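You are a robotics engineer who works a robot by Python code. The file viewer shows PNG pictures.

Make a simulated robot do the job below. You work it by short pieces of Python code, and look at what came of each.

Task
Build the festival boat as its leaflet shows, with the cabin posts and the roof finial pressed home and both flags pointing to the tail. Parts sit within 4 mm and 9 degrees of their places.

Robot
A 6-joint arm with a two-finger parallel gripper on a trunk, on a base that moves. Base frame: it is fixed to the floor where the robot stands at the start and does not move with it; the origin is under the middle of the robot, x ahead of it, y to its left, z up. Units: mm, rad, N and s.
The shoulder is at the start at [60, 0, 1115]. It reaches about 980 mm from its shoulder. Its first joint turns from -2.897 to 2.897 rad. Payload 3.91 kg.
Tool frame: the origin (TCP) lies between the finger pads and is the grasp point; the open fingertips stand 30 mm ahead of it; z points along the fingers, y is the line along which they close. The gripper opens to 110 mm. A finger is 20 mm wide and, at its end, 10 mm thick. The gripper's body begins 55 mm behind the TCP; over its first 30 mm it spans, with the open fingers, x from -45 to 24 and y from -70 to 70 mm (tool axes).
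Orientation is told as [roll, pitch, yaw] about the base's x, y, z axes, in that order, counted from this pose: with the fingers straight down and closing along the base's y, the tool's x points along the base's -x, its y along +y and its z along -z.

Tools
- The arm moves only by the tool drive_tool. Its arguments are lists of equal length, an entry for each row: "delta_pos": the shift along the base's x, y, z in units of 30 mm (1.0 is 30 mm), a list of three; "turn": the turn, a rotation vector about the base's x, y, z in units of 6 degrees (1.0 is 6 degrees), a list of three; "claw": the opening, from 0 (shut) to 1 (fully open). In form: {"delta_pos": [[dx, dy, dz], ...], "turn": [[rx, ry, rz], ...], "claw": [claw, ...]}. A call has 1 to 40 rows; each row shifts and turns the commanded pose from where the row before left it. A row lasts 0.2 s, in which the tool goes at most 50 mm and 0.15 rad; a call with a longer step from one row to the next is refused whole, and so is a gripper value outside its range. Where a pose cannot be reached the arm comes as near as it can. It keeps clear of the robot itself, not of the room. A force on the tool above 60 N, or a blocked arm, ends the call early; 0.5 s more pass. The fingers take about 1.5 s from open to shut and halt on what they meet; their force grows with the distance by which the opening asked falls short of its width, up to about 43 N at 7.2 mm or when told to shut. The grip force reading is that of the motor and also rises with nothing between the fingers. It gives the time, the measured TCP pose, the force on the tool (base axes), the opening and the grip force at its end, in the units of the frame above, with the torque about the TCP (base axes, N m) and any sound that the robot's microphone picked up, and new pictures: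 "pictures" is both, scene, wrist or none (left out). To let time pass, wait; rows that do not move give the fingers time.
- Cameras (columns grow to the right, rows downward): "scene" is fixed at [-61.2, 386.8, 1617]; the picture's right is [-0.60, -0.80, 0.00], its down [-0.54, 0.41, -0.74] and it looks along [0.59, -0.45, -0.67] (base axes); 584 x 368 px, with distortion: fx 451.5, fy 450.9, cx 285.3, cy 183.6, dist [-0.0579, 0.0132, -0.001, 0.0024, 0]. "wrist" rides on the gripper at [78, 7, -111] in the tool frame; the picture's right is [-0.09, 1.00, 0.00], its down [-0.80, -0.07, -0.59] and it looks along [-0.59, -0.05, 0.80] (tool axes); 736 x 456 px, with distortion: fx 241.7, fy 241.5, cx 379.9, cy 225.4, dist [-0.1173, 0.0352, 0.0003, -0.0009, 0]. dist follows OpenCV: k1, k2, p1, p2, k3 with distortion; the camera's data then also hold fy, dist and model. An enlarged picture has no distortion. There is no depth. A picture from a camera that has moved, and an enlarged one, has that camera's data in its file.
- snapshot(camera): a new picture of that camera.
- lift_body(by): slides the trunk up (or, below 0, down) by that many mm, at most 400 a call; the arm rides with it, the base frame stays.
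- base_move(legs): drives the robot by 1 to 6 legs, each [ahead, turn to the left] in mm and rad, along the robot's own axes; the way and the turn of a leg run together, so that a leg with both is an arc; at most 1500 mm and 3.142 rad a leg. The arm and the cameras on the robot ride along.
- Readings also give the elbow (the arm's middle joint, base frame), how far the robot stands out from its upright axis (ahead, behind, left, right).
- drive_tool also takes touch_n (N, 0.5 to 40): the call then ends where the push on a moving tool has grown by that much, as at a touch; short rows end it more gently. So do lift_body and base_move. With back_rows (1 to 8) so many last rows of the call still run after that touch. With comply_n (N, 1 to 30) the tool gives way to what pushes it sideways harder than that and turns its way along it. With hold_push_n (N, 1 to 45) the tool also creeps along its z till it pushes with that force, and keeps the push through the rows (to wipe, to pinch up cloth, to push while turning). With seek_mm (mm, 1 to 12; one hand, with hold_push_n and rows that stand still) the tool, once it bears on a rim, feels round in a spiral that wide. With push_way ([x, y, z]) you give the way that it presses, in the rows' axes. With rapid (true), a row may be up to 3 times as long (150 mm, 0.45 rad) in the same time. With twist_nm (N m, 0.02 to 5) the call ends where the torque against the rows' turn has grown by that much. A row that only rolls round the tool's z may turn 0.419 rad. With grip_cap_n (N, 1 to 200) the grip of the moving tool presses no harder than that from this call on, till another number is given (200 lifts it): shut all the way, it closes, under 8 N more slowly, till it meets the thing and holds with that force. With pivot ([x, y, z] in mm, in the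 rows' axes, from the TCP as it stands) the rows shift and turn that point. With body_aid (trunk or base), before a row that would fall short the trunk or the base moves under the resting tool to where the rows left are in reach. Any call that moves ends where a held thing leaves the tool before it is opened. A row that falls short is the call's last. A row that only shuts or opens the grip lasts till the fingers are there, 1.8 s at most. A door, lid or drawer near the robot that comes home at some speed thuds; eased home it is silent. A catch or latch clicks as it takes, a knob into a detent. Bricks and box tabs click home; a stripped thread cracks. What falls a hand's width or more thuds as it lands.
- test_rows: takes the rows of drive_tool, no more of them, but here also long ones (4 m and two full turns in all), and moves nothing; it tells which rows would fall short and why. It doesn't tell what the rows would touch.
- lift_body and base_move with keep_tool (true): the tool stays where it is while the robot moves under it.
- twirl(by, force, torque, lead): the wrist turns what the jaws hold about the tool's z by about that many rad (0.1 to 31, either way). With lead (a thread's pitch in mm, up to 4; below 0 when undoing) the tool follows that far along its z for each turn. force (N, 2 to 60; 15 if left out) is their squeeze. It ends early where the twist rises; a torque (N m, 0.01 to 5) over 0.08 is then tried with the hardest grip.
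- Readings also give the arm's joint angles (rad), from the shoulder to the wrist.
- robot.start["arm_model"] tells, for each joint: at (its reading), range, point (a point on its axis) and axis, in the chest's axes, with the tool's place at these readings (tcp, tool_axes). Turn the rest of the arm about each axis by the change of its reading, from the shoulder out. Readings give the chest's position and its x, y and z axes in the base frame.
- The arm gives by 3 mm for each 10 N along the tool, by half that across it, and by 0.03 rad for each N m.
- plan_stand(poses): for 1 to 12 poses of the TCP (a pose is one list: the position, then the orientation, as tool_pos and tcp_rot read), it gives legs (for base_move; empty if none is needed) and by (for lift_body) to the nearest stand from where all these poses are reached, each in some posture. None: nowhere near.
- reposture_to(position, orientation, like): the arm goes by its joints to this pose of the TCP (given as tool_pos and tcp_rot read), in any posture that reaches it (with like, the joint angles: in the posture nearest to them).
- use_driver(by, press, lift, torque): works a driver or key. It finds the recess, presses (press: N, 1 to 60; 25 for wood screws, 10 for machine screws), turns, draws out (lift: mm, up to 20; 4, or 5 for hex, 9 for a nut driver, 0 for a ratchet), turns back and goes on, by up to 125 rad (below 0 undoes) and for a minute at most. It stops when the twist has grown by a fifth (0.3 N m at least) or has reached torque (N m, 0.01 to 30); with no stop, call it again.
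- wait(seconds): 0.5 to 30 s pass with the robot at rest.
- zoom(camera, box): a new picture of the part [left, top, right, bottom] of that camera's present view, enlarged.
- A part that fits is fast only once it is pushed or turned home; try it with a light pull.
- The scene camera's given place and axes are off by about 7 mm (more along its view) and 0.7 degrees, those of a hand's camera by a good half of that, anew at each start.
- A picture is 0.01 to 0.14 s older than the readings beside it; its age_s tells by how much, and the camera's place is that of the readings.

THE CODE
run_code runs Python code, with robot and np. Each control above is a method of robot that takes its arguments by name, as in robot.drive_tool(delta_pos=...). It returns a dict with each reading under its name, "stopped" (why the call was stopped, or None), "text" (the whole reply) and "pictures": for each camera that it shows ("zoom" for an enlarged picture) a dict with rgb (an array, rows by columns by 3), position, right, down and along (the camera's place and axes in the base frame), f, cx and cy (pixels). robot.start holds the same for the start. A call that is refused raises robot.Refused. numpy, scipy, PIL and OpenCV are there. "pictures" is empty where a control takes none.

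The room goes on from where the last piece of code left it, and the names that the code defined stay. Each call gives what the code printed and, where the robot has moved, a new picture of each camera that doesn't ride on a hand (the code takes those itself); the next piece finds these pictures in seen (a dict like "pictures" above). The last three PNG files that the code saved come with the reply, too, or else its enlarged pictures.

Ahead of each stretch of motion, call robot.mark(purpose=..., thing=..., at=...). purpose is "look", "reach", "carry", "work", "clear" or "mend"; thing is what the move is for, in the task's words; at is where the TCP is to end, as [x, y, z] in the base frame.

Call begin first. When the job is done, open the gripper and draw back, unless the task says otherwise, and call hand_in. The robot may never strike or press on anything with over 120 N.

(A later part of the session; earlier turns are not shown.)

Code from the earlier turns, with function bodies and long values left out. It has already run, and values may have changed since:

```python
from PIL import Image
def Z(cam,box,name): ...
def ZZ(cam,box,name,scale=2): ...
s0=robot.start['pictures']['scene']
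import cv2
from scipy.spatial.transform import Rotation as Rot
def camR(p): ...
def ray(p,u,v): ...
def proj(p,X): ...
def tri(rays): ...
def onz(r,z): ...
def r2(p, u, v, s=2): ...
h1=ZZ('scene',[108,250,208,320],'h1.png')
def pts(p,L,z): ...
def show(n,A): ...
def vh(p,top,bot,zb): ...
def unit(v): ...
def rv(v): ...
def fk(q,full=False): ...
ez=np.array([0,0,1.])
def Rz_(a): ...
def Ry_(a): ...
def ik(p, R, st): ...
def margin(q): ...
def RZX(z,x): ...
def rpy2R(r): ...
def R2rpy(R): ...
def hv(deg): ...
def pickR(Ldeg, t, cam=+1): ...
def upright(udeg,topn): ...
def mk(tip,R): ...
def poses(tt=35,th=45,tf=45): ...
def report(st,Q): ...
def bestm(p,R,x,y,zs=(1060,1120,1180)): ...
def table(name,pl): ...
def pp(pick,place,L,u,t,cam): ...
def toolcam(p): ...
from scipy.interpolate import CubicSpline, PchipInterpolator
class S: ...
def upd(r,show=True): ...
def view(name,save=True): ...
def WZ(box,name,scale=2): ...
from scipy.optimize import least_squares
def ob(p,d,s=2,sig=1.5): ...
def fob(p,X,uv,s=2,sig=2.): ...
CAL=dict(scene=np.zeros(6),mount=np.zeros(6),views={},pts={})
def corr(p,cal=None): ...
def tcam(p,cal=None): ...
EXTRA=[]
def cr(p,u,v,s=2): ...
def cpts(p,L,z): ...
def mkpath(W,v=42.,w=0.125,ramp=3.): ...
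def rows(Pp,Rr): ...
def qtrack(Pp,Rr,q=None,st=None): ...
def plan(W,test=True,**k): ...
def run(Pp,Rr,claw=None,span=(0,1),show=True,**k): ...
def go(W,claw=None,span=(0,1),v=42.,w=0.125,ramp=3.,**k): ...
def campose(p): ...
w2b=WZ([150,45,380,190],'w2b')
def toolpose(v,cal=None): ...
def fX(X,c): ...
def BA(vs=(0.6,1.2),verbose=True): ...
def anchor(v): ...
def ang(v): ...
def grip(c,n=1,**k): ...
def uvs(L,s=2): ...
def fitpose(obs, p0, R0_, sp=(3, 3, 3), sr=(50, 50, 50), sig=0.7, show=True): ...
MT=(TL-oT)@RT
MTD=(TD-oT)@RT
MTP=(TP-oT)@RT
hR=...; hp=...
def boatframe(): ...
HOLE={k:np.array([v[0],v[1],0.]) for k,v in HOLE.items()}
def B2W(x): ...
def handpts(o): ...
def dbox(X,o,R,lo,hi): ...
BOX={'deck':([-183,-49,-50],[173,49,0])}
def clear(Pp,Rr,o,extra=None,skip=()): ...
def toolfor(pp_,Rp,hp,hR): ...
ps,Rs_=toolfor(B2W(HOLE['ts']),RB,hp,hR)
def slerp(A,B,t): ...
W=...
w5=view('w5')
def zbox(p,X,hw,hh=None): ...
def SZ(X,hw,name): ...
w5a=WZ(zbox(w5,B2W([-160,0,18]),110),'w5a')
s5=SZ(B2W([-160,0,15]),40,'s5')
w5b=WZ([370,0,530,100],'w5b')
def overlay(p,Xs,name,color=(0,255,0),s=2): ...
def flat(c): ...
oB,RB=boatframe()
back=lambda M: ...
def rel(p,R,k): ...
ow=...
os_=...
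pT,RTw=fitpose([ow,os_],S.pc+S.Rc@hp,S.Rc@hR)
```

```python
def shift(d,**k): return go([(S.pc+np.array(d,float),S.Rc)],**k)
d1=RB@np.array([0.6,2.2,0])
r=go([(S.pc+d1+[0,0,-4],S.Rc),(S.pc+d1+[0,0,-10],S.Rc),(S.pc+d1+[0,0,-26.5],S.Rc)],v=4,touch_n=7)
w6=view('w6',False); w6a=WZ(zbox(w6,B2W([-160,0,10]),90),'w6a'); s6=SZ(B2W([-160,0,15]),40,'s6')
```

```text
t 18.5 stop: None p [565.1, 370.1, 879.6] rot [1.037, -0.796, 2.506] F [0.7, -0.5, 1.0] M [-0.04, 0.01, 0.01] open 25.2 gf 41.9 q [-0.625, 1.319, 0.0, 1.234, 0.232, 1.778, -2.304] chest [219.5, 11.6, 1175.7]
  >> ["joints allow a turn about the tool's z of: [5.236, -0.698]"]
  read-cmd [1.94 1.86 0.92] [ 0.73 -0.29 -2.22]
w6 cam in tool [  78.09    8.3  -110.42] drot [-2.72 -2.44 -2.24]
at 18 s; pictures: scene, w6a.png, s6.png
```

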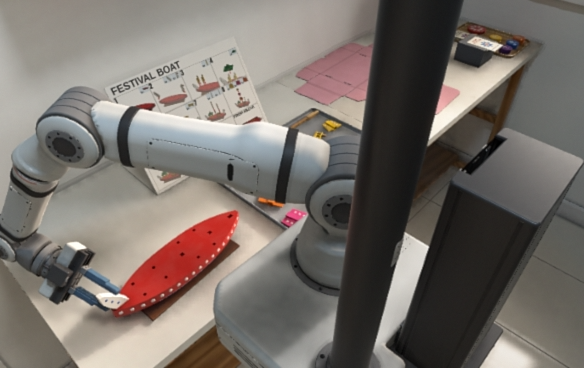

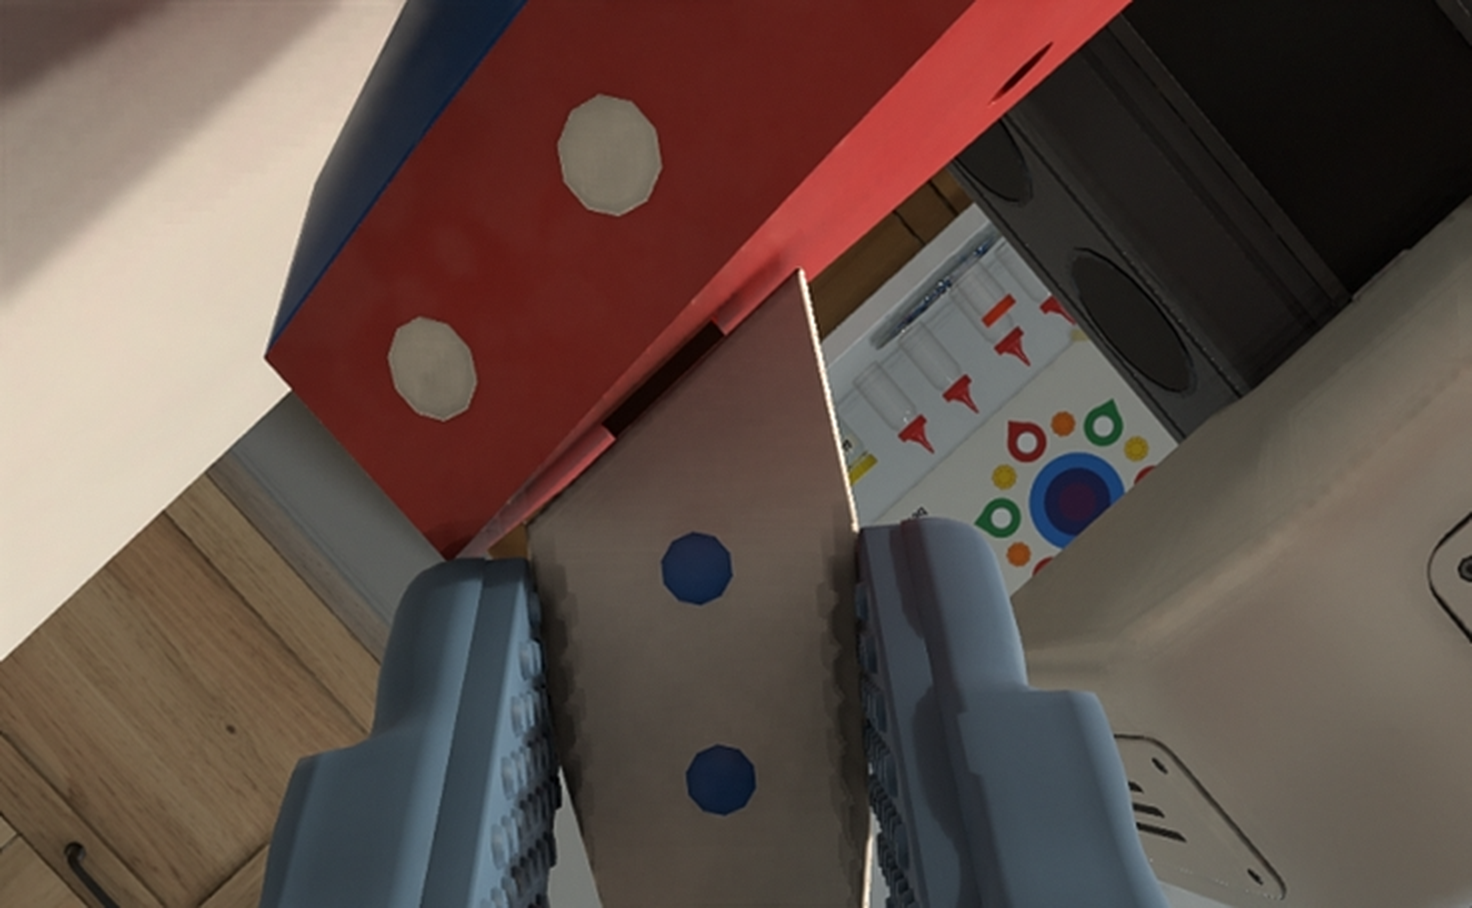

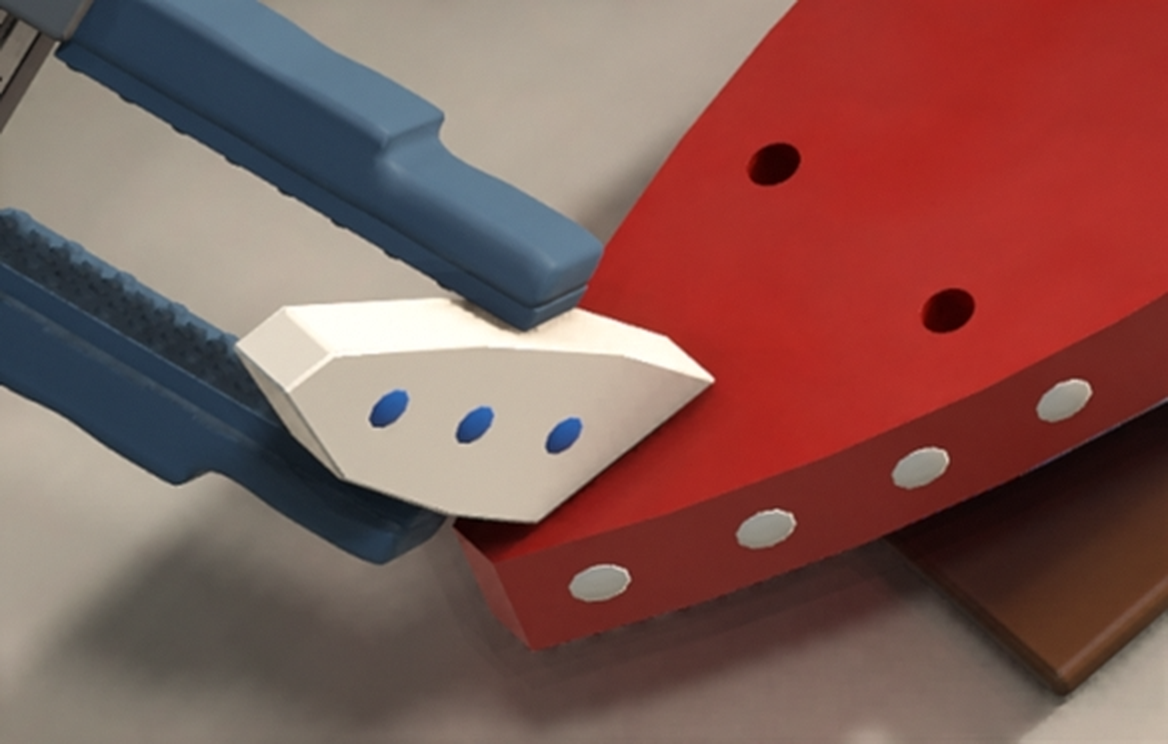

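```python
# refresh head outline with the present calibration
zh=np.mean([CAL['pts'][k][2] for k in('h1','h2','h3','h8','h9','h11','h13','h14')]); print(zh,CAL['pts']['blk0'],CAL['pts']['rfA0'])
HL=cpts(w2b,[(642,712),(456,629),(461,514),(530,406),(607,329),(612,279),(571,246),(541,148),(623,122),(686,160),(725,252),(708,358),(643,461),(617,571)],zh)
HP=cpts(w2b,[(526,664),(598,697),(556,807),(493,772)],zh-1.2)
uH=hv(ang(HL[1]-HL[0])-90); fH=np.cross(ez,uH)
oH=(HP[0]+HP[1])/2; oH+=uH*(((HL[0]+HL[1])/2-oH)@uH); oH[2]=zh-5.1
RH=np.stack([fH,ez,uH],1); MH=(HL-oH)@RH; MHP=(HP-oH)@RH; MHE=(cpts(w2b,[(617,184)],zh+.3)-oH)@RH
FL=zh-10.2
tH=20; RgH=pickR(ang(uH)+10,tH,-1)
tipH=oH+RH@[7.9,0,20.2]; tipH[2]=FL+0.8+10*np.sin(np.radians(tH)); pgH=tipH-30*RgH[:,2]
preH=pgH-40*RgH[:,2]
BOX['tail']=([-198,-5,0],[-146,5,56])
p1=S.pc+[0,0,-1.2]; back1=p1-32*S.Rc[:,2]+[0,0,4]
sv=(S.pc.copy(),S.Rc.copy())
W=[(back1,S.Rc),(back1+[25,-25,70],slerp(S.Rc,RgH,0.08)),(np.array([700,30,1000.]),slerp(S.Rc,RgH,0.65)),(preH-35*RgH[:,2]+[0,15,0],RgH),(preH,RgH)]
Pp,Rr,Q_=plan(W); clear(Pp[3:],Rr[3:],40); print(Q_[::3])
hpH=RgH.T@(oH-pgH); hRH=RgH.T@RH
ps,Rs_=toolfor(B2W(HOLE['hs']),RB,hpH,hRH); print(ik(ps,Rs_,S.st)); clear([ps],[Rs_],25)
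```

```text
816.2723452236544 [ 568.57 -318.95  805.73] [ 561.41 -226.89  805.8 ]
rows 31 min margin -2.15 max dq 1.10 min|q6| 0.10 end q [ 0.74  0.87  0.    1.92 -4.94  0.17 -1.82]
would fall short: row 10, 11, 12, 13, 14, 15, 16, 17, 18, 19, 20, 21, 22, 23, 24, 25, 26, 27 (row 10: joint 6 at its end (1 is at the shoulder); short by 25.0 mm and 0.122 rad; another posture of the arm reaches the last pose; with body_aid the robot looks for a place from which the rows are in reach)
close: {('finger', 'tail'): (29.2, 0)}
[[-0.63  1.32  0.    1.24  0.23  1.78 -2.3 ]
 [-0.61  1.31  0.    1.11  0.19  1.92 -2.33]
 [-0.62  1.2   0.    1.21 -0.06  1.96 -2.68]
 [-0.62  1.09  0.    1.39 -0.32  1.82 -3.02]
 [-0.57  0.94  0.    1.67 -0.56  1.56 -3.29]
 [-0.47  0.78  0.    1.97 -0.85  1.25 -3.47]
 [-0.3   0.64  0.    2.21 -1.2   0.95 -3.61]
 [-0.05  0.53  0.    2.36 -1.64  0.66 -3.71]
 [ 0.29  0.52  0.    2.37 -2.25  0.35 -3.72]
 [ 0.63  0.65  0.    2.17 -4.12  0.1  -2.45]
 [ 0.74  0.86  0.    1.94 -4.95  0.17 -1.81]]
[array([ 0.06,  1.21,  0.  ,  1.55, -0.08,  1.6 , -0.22]), array([ 0.06,  1.21,  0.  ,  1.55,  3.06, -1.6 ,  2.92])]
close: {('finger', 'deck'): (8.8, 0), ('wrist', 'leaf'): (12.3, 0)}
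at 18 s; pictures: scene
```

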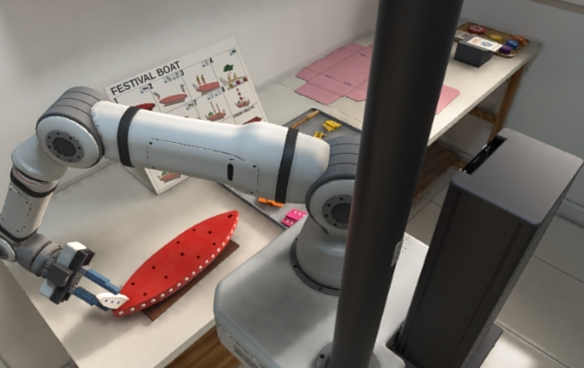

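```python
def fkw(q,st=None):
    st=st or S.st; p,R=fk(q); Rb=Rz_(st[2]); return Rb@p+[st[0],st[1],st[3]],Rb@R
def qof(p,R,like,st=None):
    c=[q for q in ik(p,R,st or S.st)]
    c=sorted(c,key=lambda q:(margin(q)<0,np.abs(q-like).sum())); return c[0]
def qpos(p,qw,q,st=None):
    q=q.copy(); q[4:]=qw
    def f(x): q[[0,1,3]]=x; return fkw(q,st)[0]-p
    q[[0,1,3]]=least_squares(f,q[[0,1,3]]).x; return q
def jpath(Qs,start,end,st=None,v=42.,w=0.125,ramp=3.,dqmax=0.16):
    Qs=np.array(Qs); F_=[fkw(q,st) for q in Qs]
    d=[max(np.linalg.norm(F_[i+1][0]-F_[i][0])/v,np.abs(Qs[i+1]-Qs[i]).max()/dqmax,1e-3) for i in range(len(Qs)-1)]
    s=np.r_[0,np.cumsum(d)]; fq=PchipInterpolator(s,Qs,axis=0)
    ss=np.linspace(0,s[-1],200); qq=fq(ss); FF=[fkw(q,st) for q in qq]
    pp_=np.array([f[0] for f in FF]); rr=Rot.from_matrix([f[1] for f in FF])
    dm=np.max([np.linalg.norm(np.diff(pp_,axis=0),axis=1)/v,(rr[1:]*rr[:-1].inv()).magnitude()/w,np.abs(np.diff(qq,axis=0)).max(1)/dqmax],0); m=np.r_[0,np.cumsum(dm+1e-9)]
    n=max(int(np.ceil(m[-1]+ramp)),2); t=(np.arange(n)+.5); sp=np.minimum(1,np.minimum(t,n-t)/ramp); u=np.r_[0,np.cumsum(sp)]; u=u/u[-1]*m[-1]
    qq=fq(np.clip(np.interp(u,m,ss),0,s[-1])); FF=[fkw(q,st) for q in qq]
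    Pp=np.array([f[0] for f in FF]); Rm=[f[1] for f in FF]; Pp[0],Rm[0]=start; Pp[-1],Rm[-1]=end
    return Pp,Rot.from_matrix(Rm),qq
def jplan(W,test=True,like=None,**k):
    # W items: (p,R) full pose, or (p,frac): position with wrist joints blended between the neighbouring full poses
    Qs=[qof(S.pc,S.Rc,S.q)]+[None]*len(W); last=Qs[0]
    for i,(p,R) in enumerate(W):
        if np.ndim(R)==2: last=Qs[i+1]=qof(p,R,last if like is None or i<like[0] else like[1])
    for i,(p,R) in enumerate(W):
        if np.ndim(R)==0:
            a=next(Qs[j] for j in range(i,-1,-1) if j==0 or np.ndim(W[j-1][1])==2); b=next(Qs[j+1] for j in range(i,len(W)) if np.ndim(W[j][1])==2)
            q=a+(b-a)*R; Qs[i+1]=qpos(np.array(p,float),q[4:],q)
    Pp,Rr,qq=jpath(Qs,(S.pc,S.Rc),W[-1],**k)
    print('rows',len(Pp)-1,'min margin %.2f'%min(margin(q) for q in qq),'min|q6| %.2f'%np.abs(qq[:,5]).min(),'end q',qq[-1])
    d,t=rows(Pp,Rr)
    if test and len(d)<=40: print(robot.test_rows(delta_pos=d.tolist(),turn=t.tolist(),claw=[float(S.claw)]*len(d))['text'][:400])
    return Pp,Rr,qq
Rd=lambda deg:pickR(deg,0,1)
T={'head pick':(pgH,RgH),'head place':(ps,Rs_),'post1':(np.array([580,-333,872.]),Rd(10)),'post4':(np.array([601,-465,872.]),Rd(10)),'post up':(np.array([580,-333,960.]),Rd(10)),'mid':(np.array([580,0,980.]),Rd(10)),'pA':(B2W([-118,-20,45]),Rd(14)),'pC':(B2W([-63,-20,100]),Rd(14)),'fin':(np.array([565,-198,840.]),Rd(10))}
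for z in (1176,1100,1040,980):
    print(z)
    for k,(p,R) in T.items():
        q=qof(p,R,np.array([0,1,0,2,0,1,0]),S.st[:3]+(z,)); print('  ',k,q,round(margin(q),2))
```

```text
1176
   head pick [ 0.73  0.97  0.    1.85 -1.64 -0.16  1.17] 0.72
   head place [ 0.06  1.21  0.    1.55 -0.08  1.6  -0.22] 0.41
   post1 [ 1.02  0.83  0.    2.02  0.    0.3  -1.04] 0.55
   post4 [ 1.14  0.98  0.    1.6   0.    0.57 -1.16] 0.97
   post up [ 1.02  0.62  0.    2.05  0.    0.47 -1.04] 0.52
   mid [ 0.22  0.37  0.    2.54  0.    0.24 -0.24] 0.03
   pA [-0.67  0.69  0.    2.31  0.    0.14  0.58] 0.26
   pC [-0.54  0.51  0.    2.41  0.    0.22  0.45] 0.16
   fin [ 0.81  0.84  0.    2.3  -0.   -0.   -0.83] 0.26
1100
   head pick [ 0.73  0.8   0.    1.9   0.92  0.2  -1.38] 0.66
   head place [ 0.06  1.05  0.    1.65 -0.08  1.67 -0.22] 0.34
   post1 [ 1.02  0.65  0.    2.05  0.    0.44 -1.04] 0.52
   post4 [ 1.14  0.83  0.    1.63  0.    0.68 -1.16] 0.94
   post up [ 1.02  0.47  0.    2.04  0.    0.64 -1.04] 0.53
   mid [ 0.22  0.13  0.    2.51  0.    0.5  -0.24] 0.06
   pA [-0.67  0.48  0.    2.33  0.    0.33  0.58] 0.23
   pC [-0.54  0.29  0.    2.4   0.    0.45  0.45] 0.17
   fin [ 0.81  0.62  0.    2.36  0.    0.16 -0.83] 0.21
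1040
   head pick [ 0.73  0.68  0.    1.92  0.62  0.28 -1.06] 0.65
   head place [ 0.06  0.92  0.    1.7  -0.08  1.74 -0.23] 0.26
   post1 [ 1.02  0.52  0.    2.05  0.    0.57 -1.04] 0.52
   post4 [ 1.14  0.73  0.    1.63  0.    0.78 -1.16] 0.94
   post up [ 1.02  0.36  0.    2.    0.    0.78 -1.04] 0.57
   mid [ 0.22 -0.01  0.    2.45  0.    0.71 -0.24] 0.12
   pA [-0.67  0.33  0.    2.32  0.    0.5   0.58] 0.25
   pC [-0.54  0.15  0.    2.36  0.    0.64  0.45] 0.21
   fin [ 0.81  0.45  0.    2.37  0.    0.32 -0.83] 0.19
980
   head pick [ 0.73  0.56  0.    1.91  0.44  0.39 -0.88] 0.66
   head place [ 0.06  0.8   0.    1.72 -0.09  1.84 -0.24] 0.17
   post1 [ 1.02  0.41  0.    2.02  0.    0.71 -1.04] 0.55
   post4 [ 1.14  0.64  0.    1.6   0.    0.9  -1.16] 0.97
   post up [ 1.02  0.27  0.    1.93  0.    0.93 -1.04] 0.63
   mid [ 0.22 -0.13  0.    2.36  0.    0.91 -0.24] 0.21
   pA [-0.67  0.19  0.    2.28  0.    0.67  0.58] 0.29
   pC [-0.54  0.03  0.    2.29  0.    0.82  0.45] 0.28
   fin [ 0.81  0.29  0.    2.35  0.    0.5  -0.83] 0.21
at 18 s; pictures: none, as the robot has not moved
```

```python
r=shift([0,0,-1.3],v=3,touch_n=5)
DZ=np.array([0,0,110.])
back1=S.pc-30*S.Rc[:,2]+[0,0,5]
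W=[(back1,S.Rc),(back1+[15,-25,75],0.12),(np.array([720,20,1020.]),0.7),(preH+DZ,RgH)]
Pp,Rr,Q_=jplan(W,like=(3,np.array([0.7,0.7,0,1.9,0.6,0.3,-1.0]))); clear(Pp[3:],Rr[3:],40); print(Q_[::3])
```

```text
t 19.1 stop: None p [563.7, 369.1, 878.5] rot [1.038, -0.794, 2.506] F [-0.2, -0.5, 0.5] M [-0.03, 0.0, 0.02] open 25.2 gf 42.0 q [-0.625, 1.323, 0.0, 1.23, 0.232, 1.78, -2.304] chest [219.4, 11.6, 1175.8]
  >> ["joints allow a turn about the tool's z of: [5.236, -0.698]"]
  read-cmd [0.54 0.86 1.12] [-1.02 -1.49 -1.51]
rows 30 min margin 0.15 min|q6| 0.29 end q [ 0.74  0.64  0.    1.96  0.62  0.29 -1.08]
every row is in reach
close: {('finger', 'tail'): (25.2, 0)}
[[-0.63  1.32  0.    1.24  0.23  1.78 -2.3 ]
 [-0.59  1.26  0.    1.2   0.24  1.82 -2.24]
 [-0.47  0.97  0.    1.5   0.3   1.58 -2.07]
 [-0.31  0.82  0.    1.69  0.35  1.39 -1.92]
 [-0.14  0.69  0.    1.84  0.39  1.21 -1.78]
 [ 0.04  0.6   0.    1.96  0.43  1.04 -1.65]
 [ 0.21  0.54  0.    2.04  0.48  0.87 -1.53]
 [ 0.36  0.52  0.    2.06  0.52  0.71 -1.4 ]
 [ 0.52  0.53  0.    2.05  0.56  0.54 -1.27]
 [ 0.67  0.58  0.    2.01  0.6   0.37 -1.15]
 [ 0.74  0.64  0.    1.96  0.62  0.29 -1.08]]
at 19 s; pictures: scene
```

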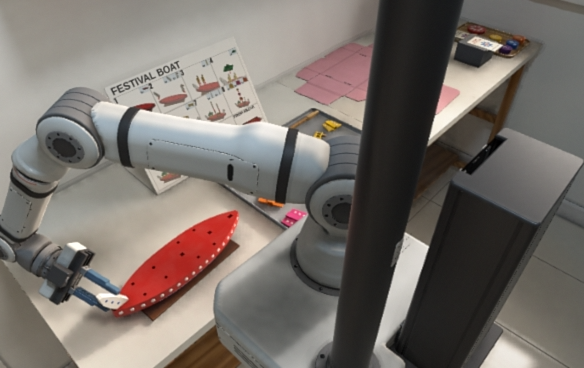

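```python
robot.mark(purpose='clear',thing='tail',at=back1.tolist())
grip(0.30)
robot.mark(purpose='reach',thing='swan head',at=pgH.tolist())
r=run(Pp,Rr,claw=0.40,span=(0.3,0.9))
def lift(by,**k):
    r=upd(robot.lift_body(by=by,**k))
    if not k.get('keep_tool'): S.pc=S.pc+[0,0,by]
    return r
lift(-110)
w7=view('w7',False); w7a=WZ(zbox(w7,oH+RH@[5,0,27],120),'w7a'); s7=SZ(B2W([-160,0,15]),40,'s7')
```

```text
t 19.9 stop: None p [564.1, 369.4, 878.3] rot [1.039, -0.794, 2.506] F [0.9, 0.7, 1.4] M [-0.03, 0.03, -0.03] open 33.5 gf 0.1 q [-0.623, 1.323, 0.0, 1.229, 0.232, 1.78, -2.304] chest [219.5, 11.6, 1175.7]
  >> ['mean force: [0.17, -0.06, 0.93]', "joints allow a turn about the tool's z of: [5.236, -0.698]"]
t 26.5 stop: None p [761.1, -257.5, 986.4] rot [0.002, -0.344, -0.085] F [-0.5, 0.6, 0.2] M [0.0, -0.02, 0.01] open 43.7 gf 0.1 q [0.742, 0.641, 0.0, 1.951, 0.607, 0.297, -1.063] chest [219.4, 11.7, 1175.7]
  >> ["joints allow a turn about the tool's z of: [4.014, -1.92]"]
  read-cmd [2.8  0.35 0.33] [ 2.29  4.89 -3.35]
t 28.4 stop: None p [760.8, -258.0, 876.7] rot [0.002, -0.344, -0.085] F [0.6, -0.4, 0.3] M [-0.01, 0.0, 0.01] open 43.7 gf 0.0 q [0.744, 0.641, 0.0, 1.95, 0.607, 0.297, -1.063] chest [220.0, 11.3, 1066.4]
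w7 cam in tool [  80.21    4.32 -112.22] drot [ 0.17 -2.95 -4.15]
at 28 s; pictures: scene, w7a.png, s7.png
```

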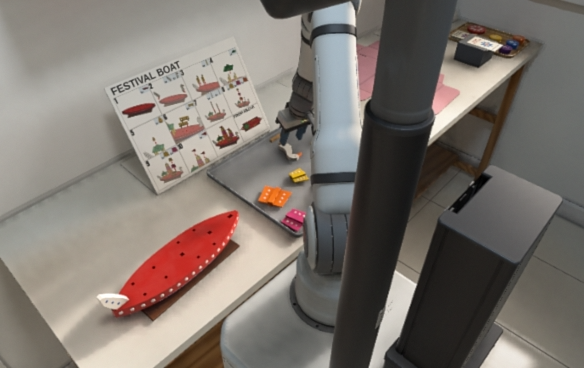

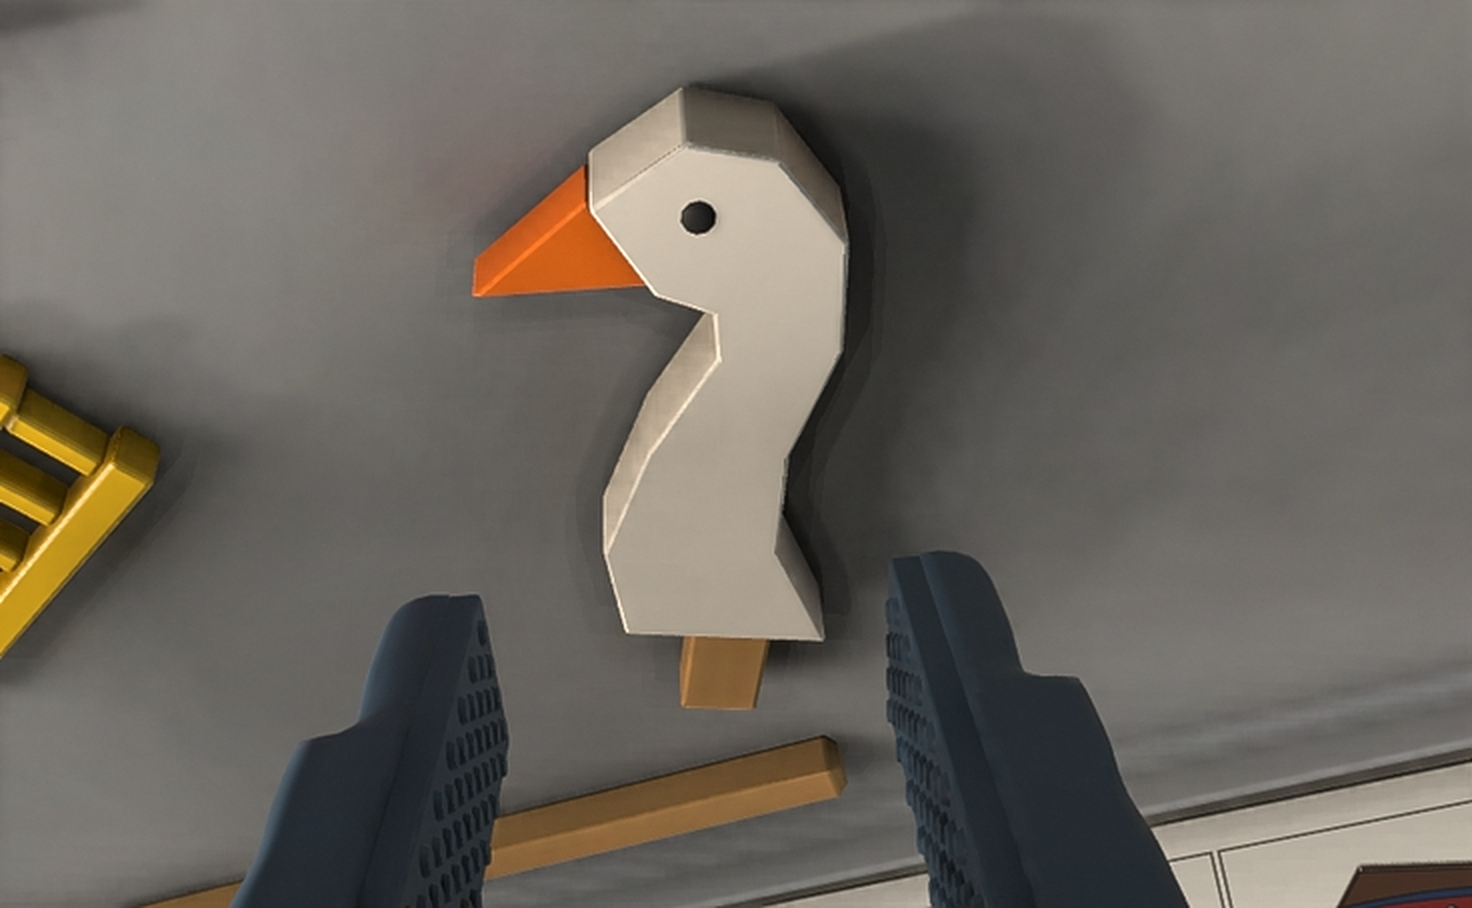

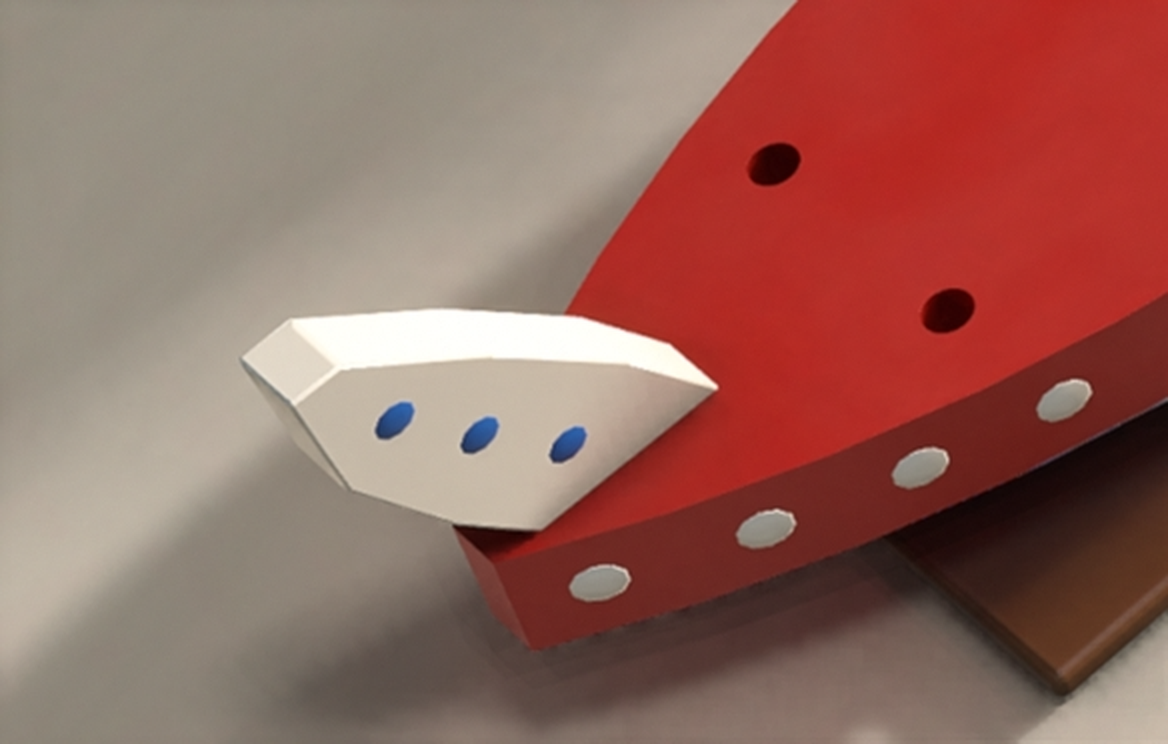

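```python
def locate(v,obs,sig=(1.2,2.0),px=0.8):
    # obs: list of (picture, world points, uv)
    def res(x):
        CAL['views'][v]=x
        return np.concatenate([((proj(corr(p),X)-uv)/px).ravel() for p,X,uv in obs]+[x/np.repeat(sig,3)])
    s=least_squares(res,np.zeros(6)); CAL['views'][v]=s.x
    old=S.pc.copy(); oR=S.Rc.copy(); anchor(v)
    print(v,'corr',s.x,'res px',np.round(s.fun[:-6]*px*2,1),'\n  true-cmd',S.pc-old,Rot.from_matrix(S.Rc@oR.T).as_rotvec()*1e3,'true-read',S.pc-S.p)
u7=[(824,640),(626,631),(608,552),(650,454),(720,358),(716,314),(654,292),(594,211),(686,145),(777,162),(846,243),(841,350),(786,459),(777,550)]
ob(w7a,{'h1':u7[0],'h2':u7[1],'h3':u7[2],'h8':u7[7],'h9':u7[8],'h11':u7[10],'h13':u7[12],'h14':u7[13],'eye':(698,217)})
locate('w7',[(w7a,HL,uvs(u7))])
r=go([(pgH-[0,0,0.7],RgH)],claw=0.36,v=12,touch_n=4)
w8=view('w8',False); w8a=WZ(zbox(w8,oH+RH@[5,0,30],140),'w8a')
overlay(w8a,[HL],'w8a')
```

```text
w7 corr [ 1.2   1.25  1.29  0.22  0.2  -0.4 ] res px [-0.5 -2.7  2.3  0.7 -2.2  1.2  1.  -2.8 -1.2  2.3 -2.6 -1.5  2.8  4.1 -1.6 -2.4  2.   0.5  1.3 -1.  -0.9  0.   0.7  1.  -0.8  0.7 -0.4 -0.1] 
  true-cmd [ 1.84 -1.36  1.44] [ 7.48  3.64 -3.6 ] true-read [-0.67 -1.21  0.81]
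t 30.7 stop: None p [773.8, -256.7, 835.3] rot [-0.013, -0.354, -0.077] F [-0.3, -0.8, 1.9] M [0.05, 0.01, 0.04] open 39.8 gf 0.0 q [0.723, 0.735, 0.0, 1.923, 0.754, 0.222, -1.204] chest [219.8, 11.4, 1066.4]
  >> ["joints allow a turn about the tool's z of: [4.189, -1.745]"]
  read-cmd [ 1.87  2.26 -2.48] [-12.56  -3.96  -0.51]
w8 cam in tool [  79.32    6.95 -112.25] drot [-1.61  0.2   0.51]
at 31 s; pictures: scene, w8a.png
```

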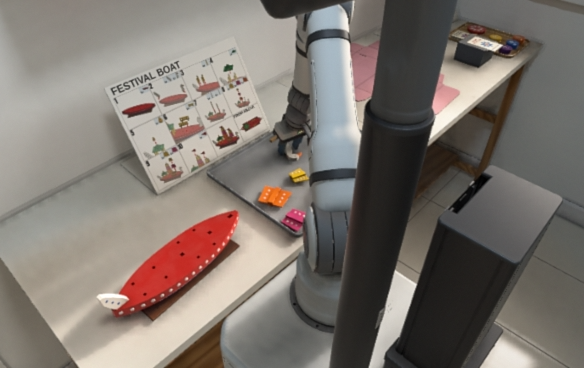

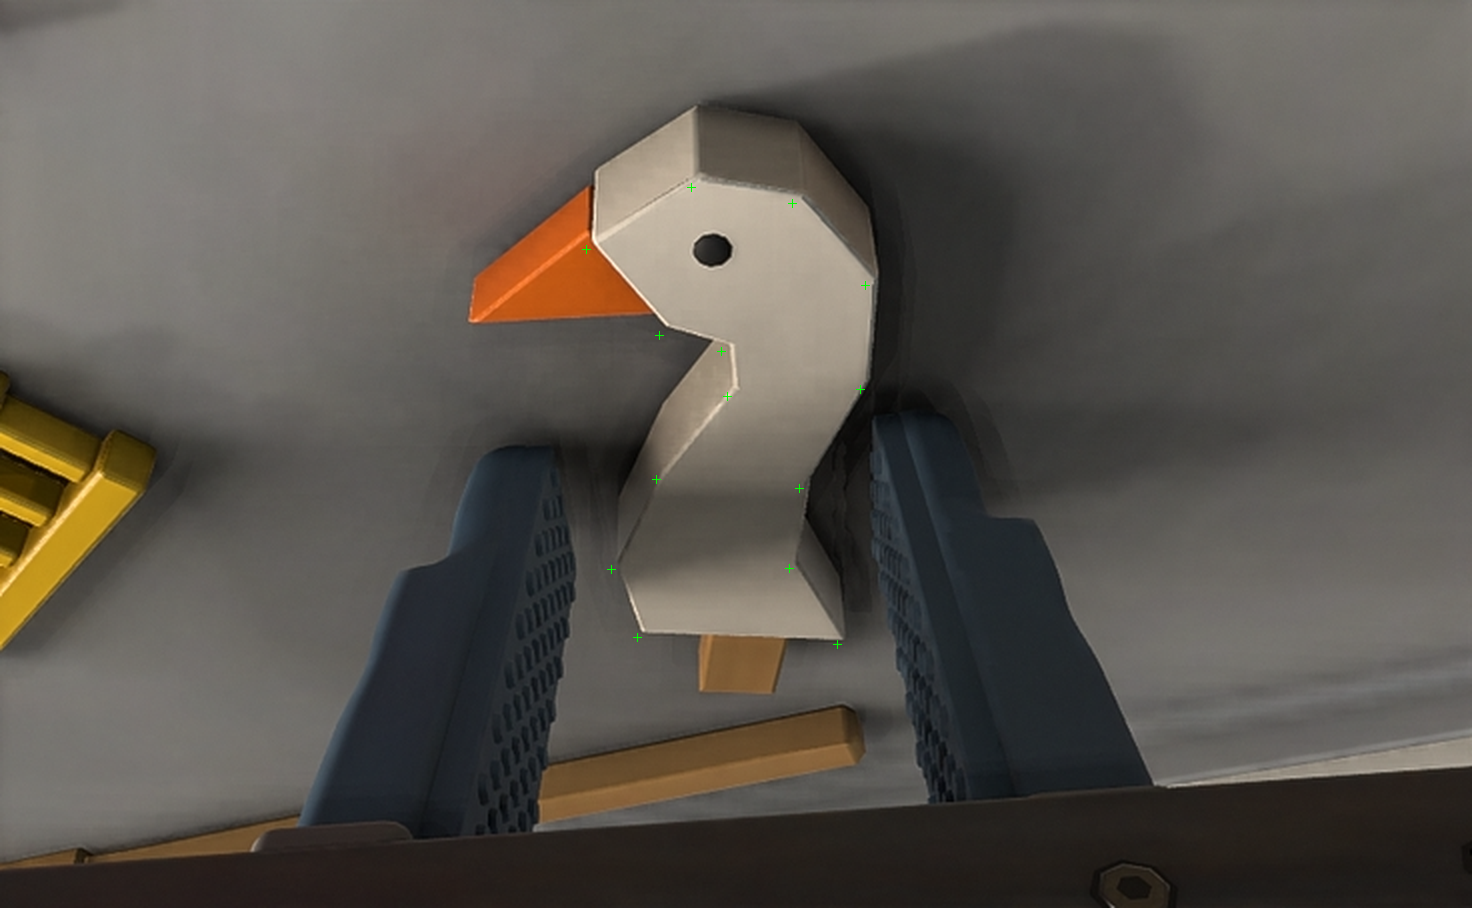

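```python
u8=[(844,638),(644,630),(620,562),(664,470),(738,387),(735,343),(669,325),(595,240),(700,178),(801,195),(875,279),(869,380),(809,479),(796,563)]
locate('w8',[(w8a,HL,uvs(u8))])
X=handpts(40)['finger']@S.Rc.T+S.pc; print('lowest',X[:,2].min(),'floor',FL,'tip in head frame',(S.pc+30*S.Rc[:,2]-oH)@RH)
```

```text
w8 corr [-0.88  0.88 -0.21  0.35  1.13  0.27] res px [ 0.4 -0.9  0.2  0.3 -0.6  0.1  1.   1.4 -1.4  1.1 -4.4 -0.3 -0.1  1.4  1.5  0.1  1.7 -0.3  1.7 -0.6  0.3 -2.1  0.   0.7 -2.   1.6  1.1 -2. ] 
  true-cmd [ 0.22  1.26 -1.08] [-13.72  -2.47  -1.16] true-read [-1.64 -0.99  1.4 ]
lowest 804.8303254641457 floor 806.0723452236543 tip in head frame [ 6.99 -2.62 20.13]
at 31 s; pictures: none, as the robot has not moved
```

```python
def close(d=(0,0,0),cl=(0.3,0.0),**k):
    d=np.array(d,float); n=len(cl)
    r=upd(robot.drive_tool(delta_pos=[(d/30).tolist()]+[[0,0,0]]*(n-1),turn=[[0,0,0]]*n,claw=list(cl),**k)); S.pc=S.pc+d; S.claw=cl[-1]; return r
close([0,-0.5,1.5],(0.31,0.22,0.0))
w9=view('w9',False); w9a=WZ(zbox(w9,oH+RH@[5,0,30],140),'w9a'); s9=SZ(oH+RH@[5,0,30],40,'s9')
```

```text
t 31.8 stop: None p [772.9, -257.8, 837.1] rot [-0.011, -0.353, -0.078] F [-0.8, -0.3, 0.5] M [-0.05, 0.02, -0.02] open 24.4 gf 42.0 q [0.724, 0.731, 0.0, 1.923, 0.744, 0.225, -1.194] chest [219.9, 11.4, 1066.4]
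w9 cam in tool [  79.09    6.68 -112.45] drot [-1.35  1.43 -1.21]
at 32 s; pictures: scene, w9a.png, s9.png
```

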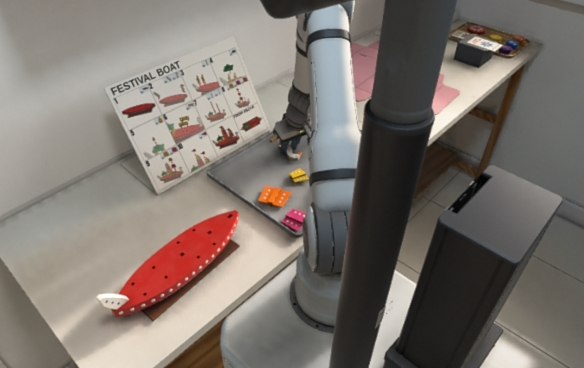

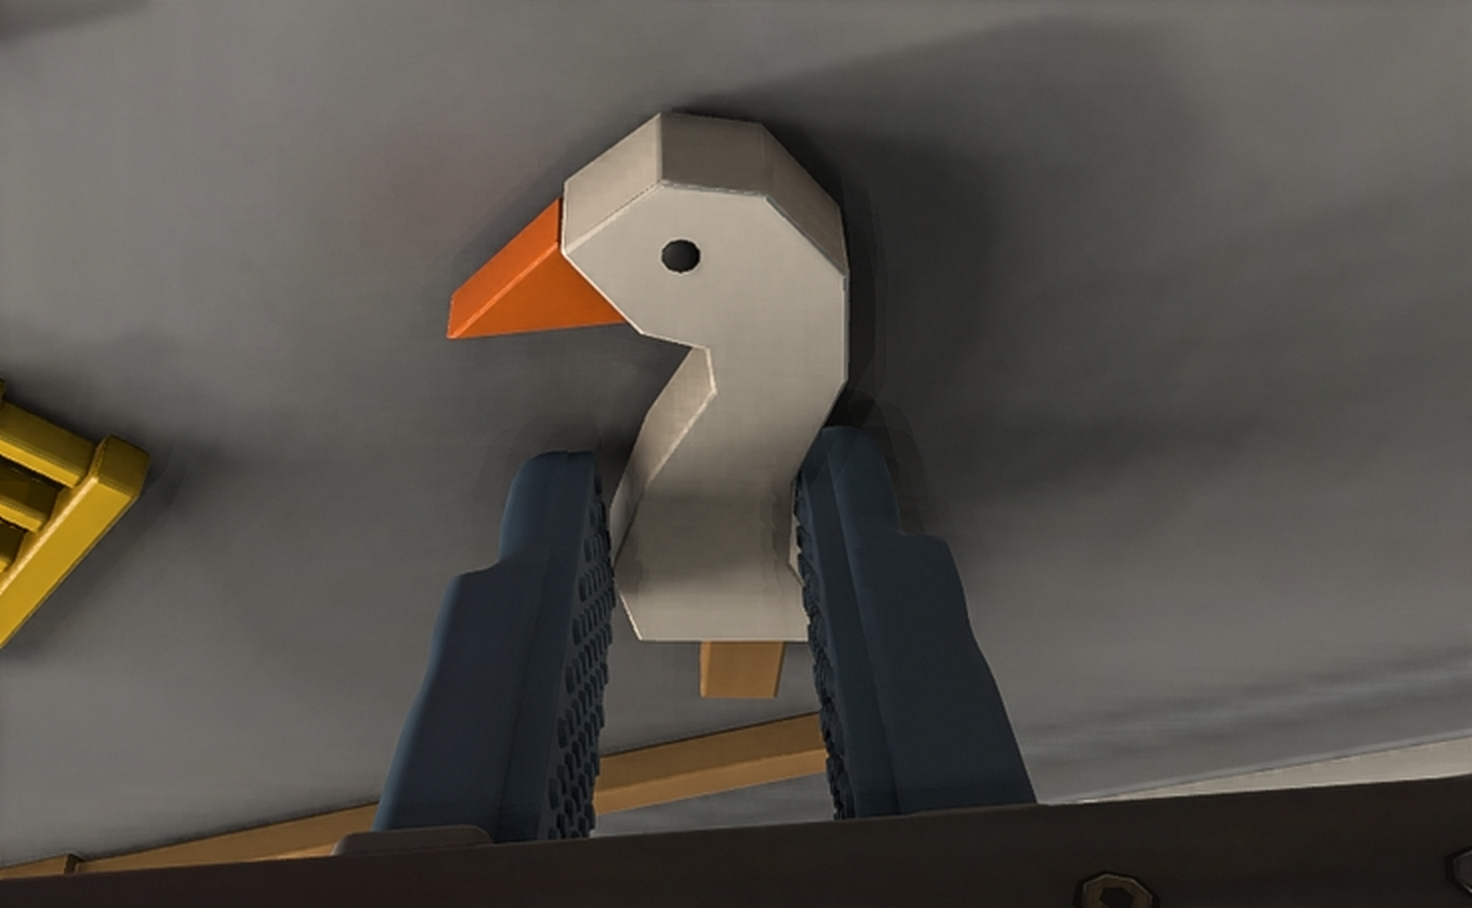

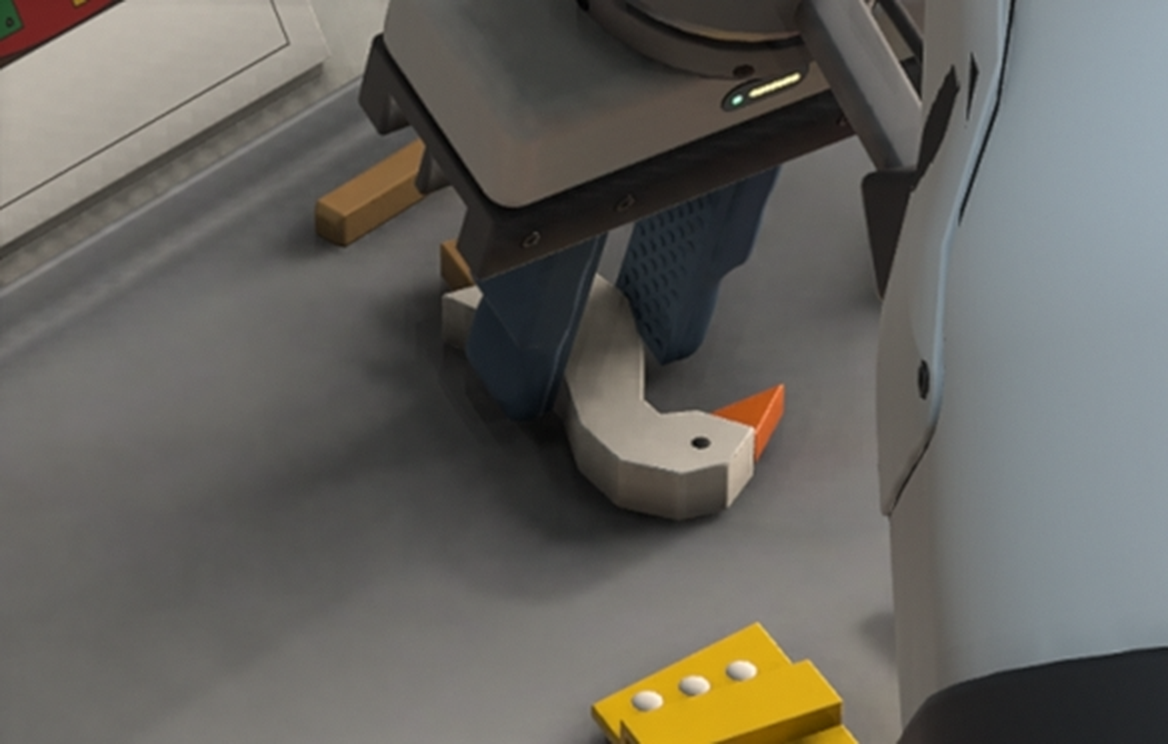

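```python
idx=[1,4,5,6,7,8,9,10,11]
u9=[(640,639),(716,391),(708,348),(641,333),(564,253),(662,183),(767,197),(844,277),(845,379),(681,256)]
MHo=np.vstack([MH[idx],MHE])
hp,hR=fitpose([(tcam(w9a),MHo,uvs(u9))],S.Rc.T@(oH-S.pc),S.Rc.T@RH,sp=(2,1,2),sr=(20,80,30))
ps,Rs_=toolfor(B2W(HOLE['hs']),RB,hp,hR)
W=[(S.pc+[-3,0,40],S.Rc),(np.array([715,-120,945.]),0.4),(ps+[8,-6,58],Rs_),(ps+ez*28,Rs_)]
Pp,Rr,Q_=jplan(W); clear(Pp[3:],Rr[3:],25,extra=np.vstack([MH,MHP])@hR.T+hp); print(Q_[::3])
```

```text
fit d [-1.36  0.55  0.36  1.29 52.13  4.36] sd [0.19 0.32 0.4  5.37 2.81 8.24] res px [ 0.5 -0.8 -1.8  1.7 -3.2 -0.4  1.4  1.   0.4 -1.6  1.8  1.3 -1.4 -0.9  0.6 -1.8  1.2  0.7  0.3  0.7]
rows 20 min margin 0.21 min|q6| 0.23 end q [ 0.05  0.91  0.    1.71 -0.1   1.74 -0.18]
every row is in reach
close: {('wrist', 'leaf'): (28.2, 17), ('part', 'deck'): (9.4, 17)}
[[ 0.73  0.73  0.    1.92  0.74  0.23 -1.19]
 [ 0.72  0.61  0.    1.94  0.52  0.34 -0.96]
 [ 0.62  0.5   0.    1.95  0.35  0.75 -0.76]
 [ 0.49  0.51  0.    1.93  0.22  1.07 -0.59]
 [ 0.35  0.6   0.    1.85  0.09  1.36 -0.45]
 [ 0.2   0.71  0.    1.77 -0.03  1.62 -0.31]
 [ 0.06  0.87  0.    1.7  -0.11  1.79 -0.19]]
at 32 s; pictures: scene
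```

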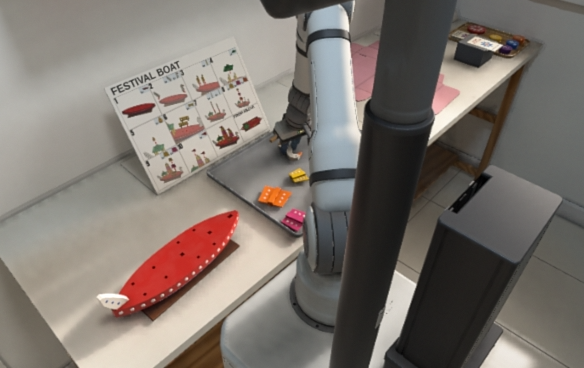

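```python
robot.mark(purpose='carry',thing='swan head',at=ps.tolist())
r=run(Pp,Rr)
w10=view('w10'); w10a=WZ(zbox(w10,B2W([150,0,45]),170,130),'w10a'); s10=SZ(B2W([150,0,45]),45,'s10')
```

```text
t 36.2 stop: None p [644.4, 38.8, 906.6] rot [0.354, 1.197, 0.574] F [-1.2, -0.2, -0.1] M [-0.01, 0.02, -0.01] open 24.4 gf 41.8 q [0.056, 0.918, 0.0, 1.703, -0.094, 1.742, -0.185] chest [220.2, 11.5, 1066.4]
  >> ["joints allow a turn about the tool's z of: [3.142, -2.793]"]
  read-cmd [ 0.89  0.15 -1.77] [ 5.39  1.93 -9.57]
w10 cam in tool [  79.7    6.7 -111.7] drot [-2.77 -0.92 -0.12]
at 36 s; pictures: scene, w10.png, w10a.png, s10.png
```

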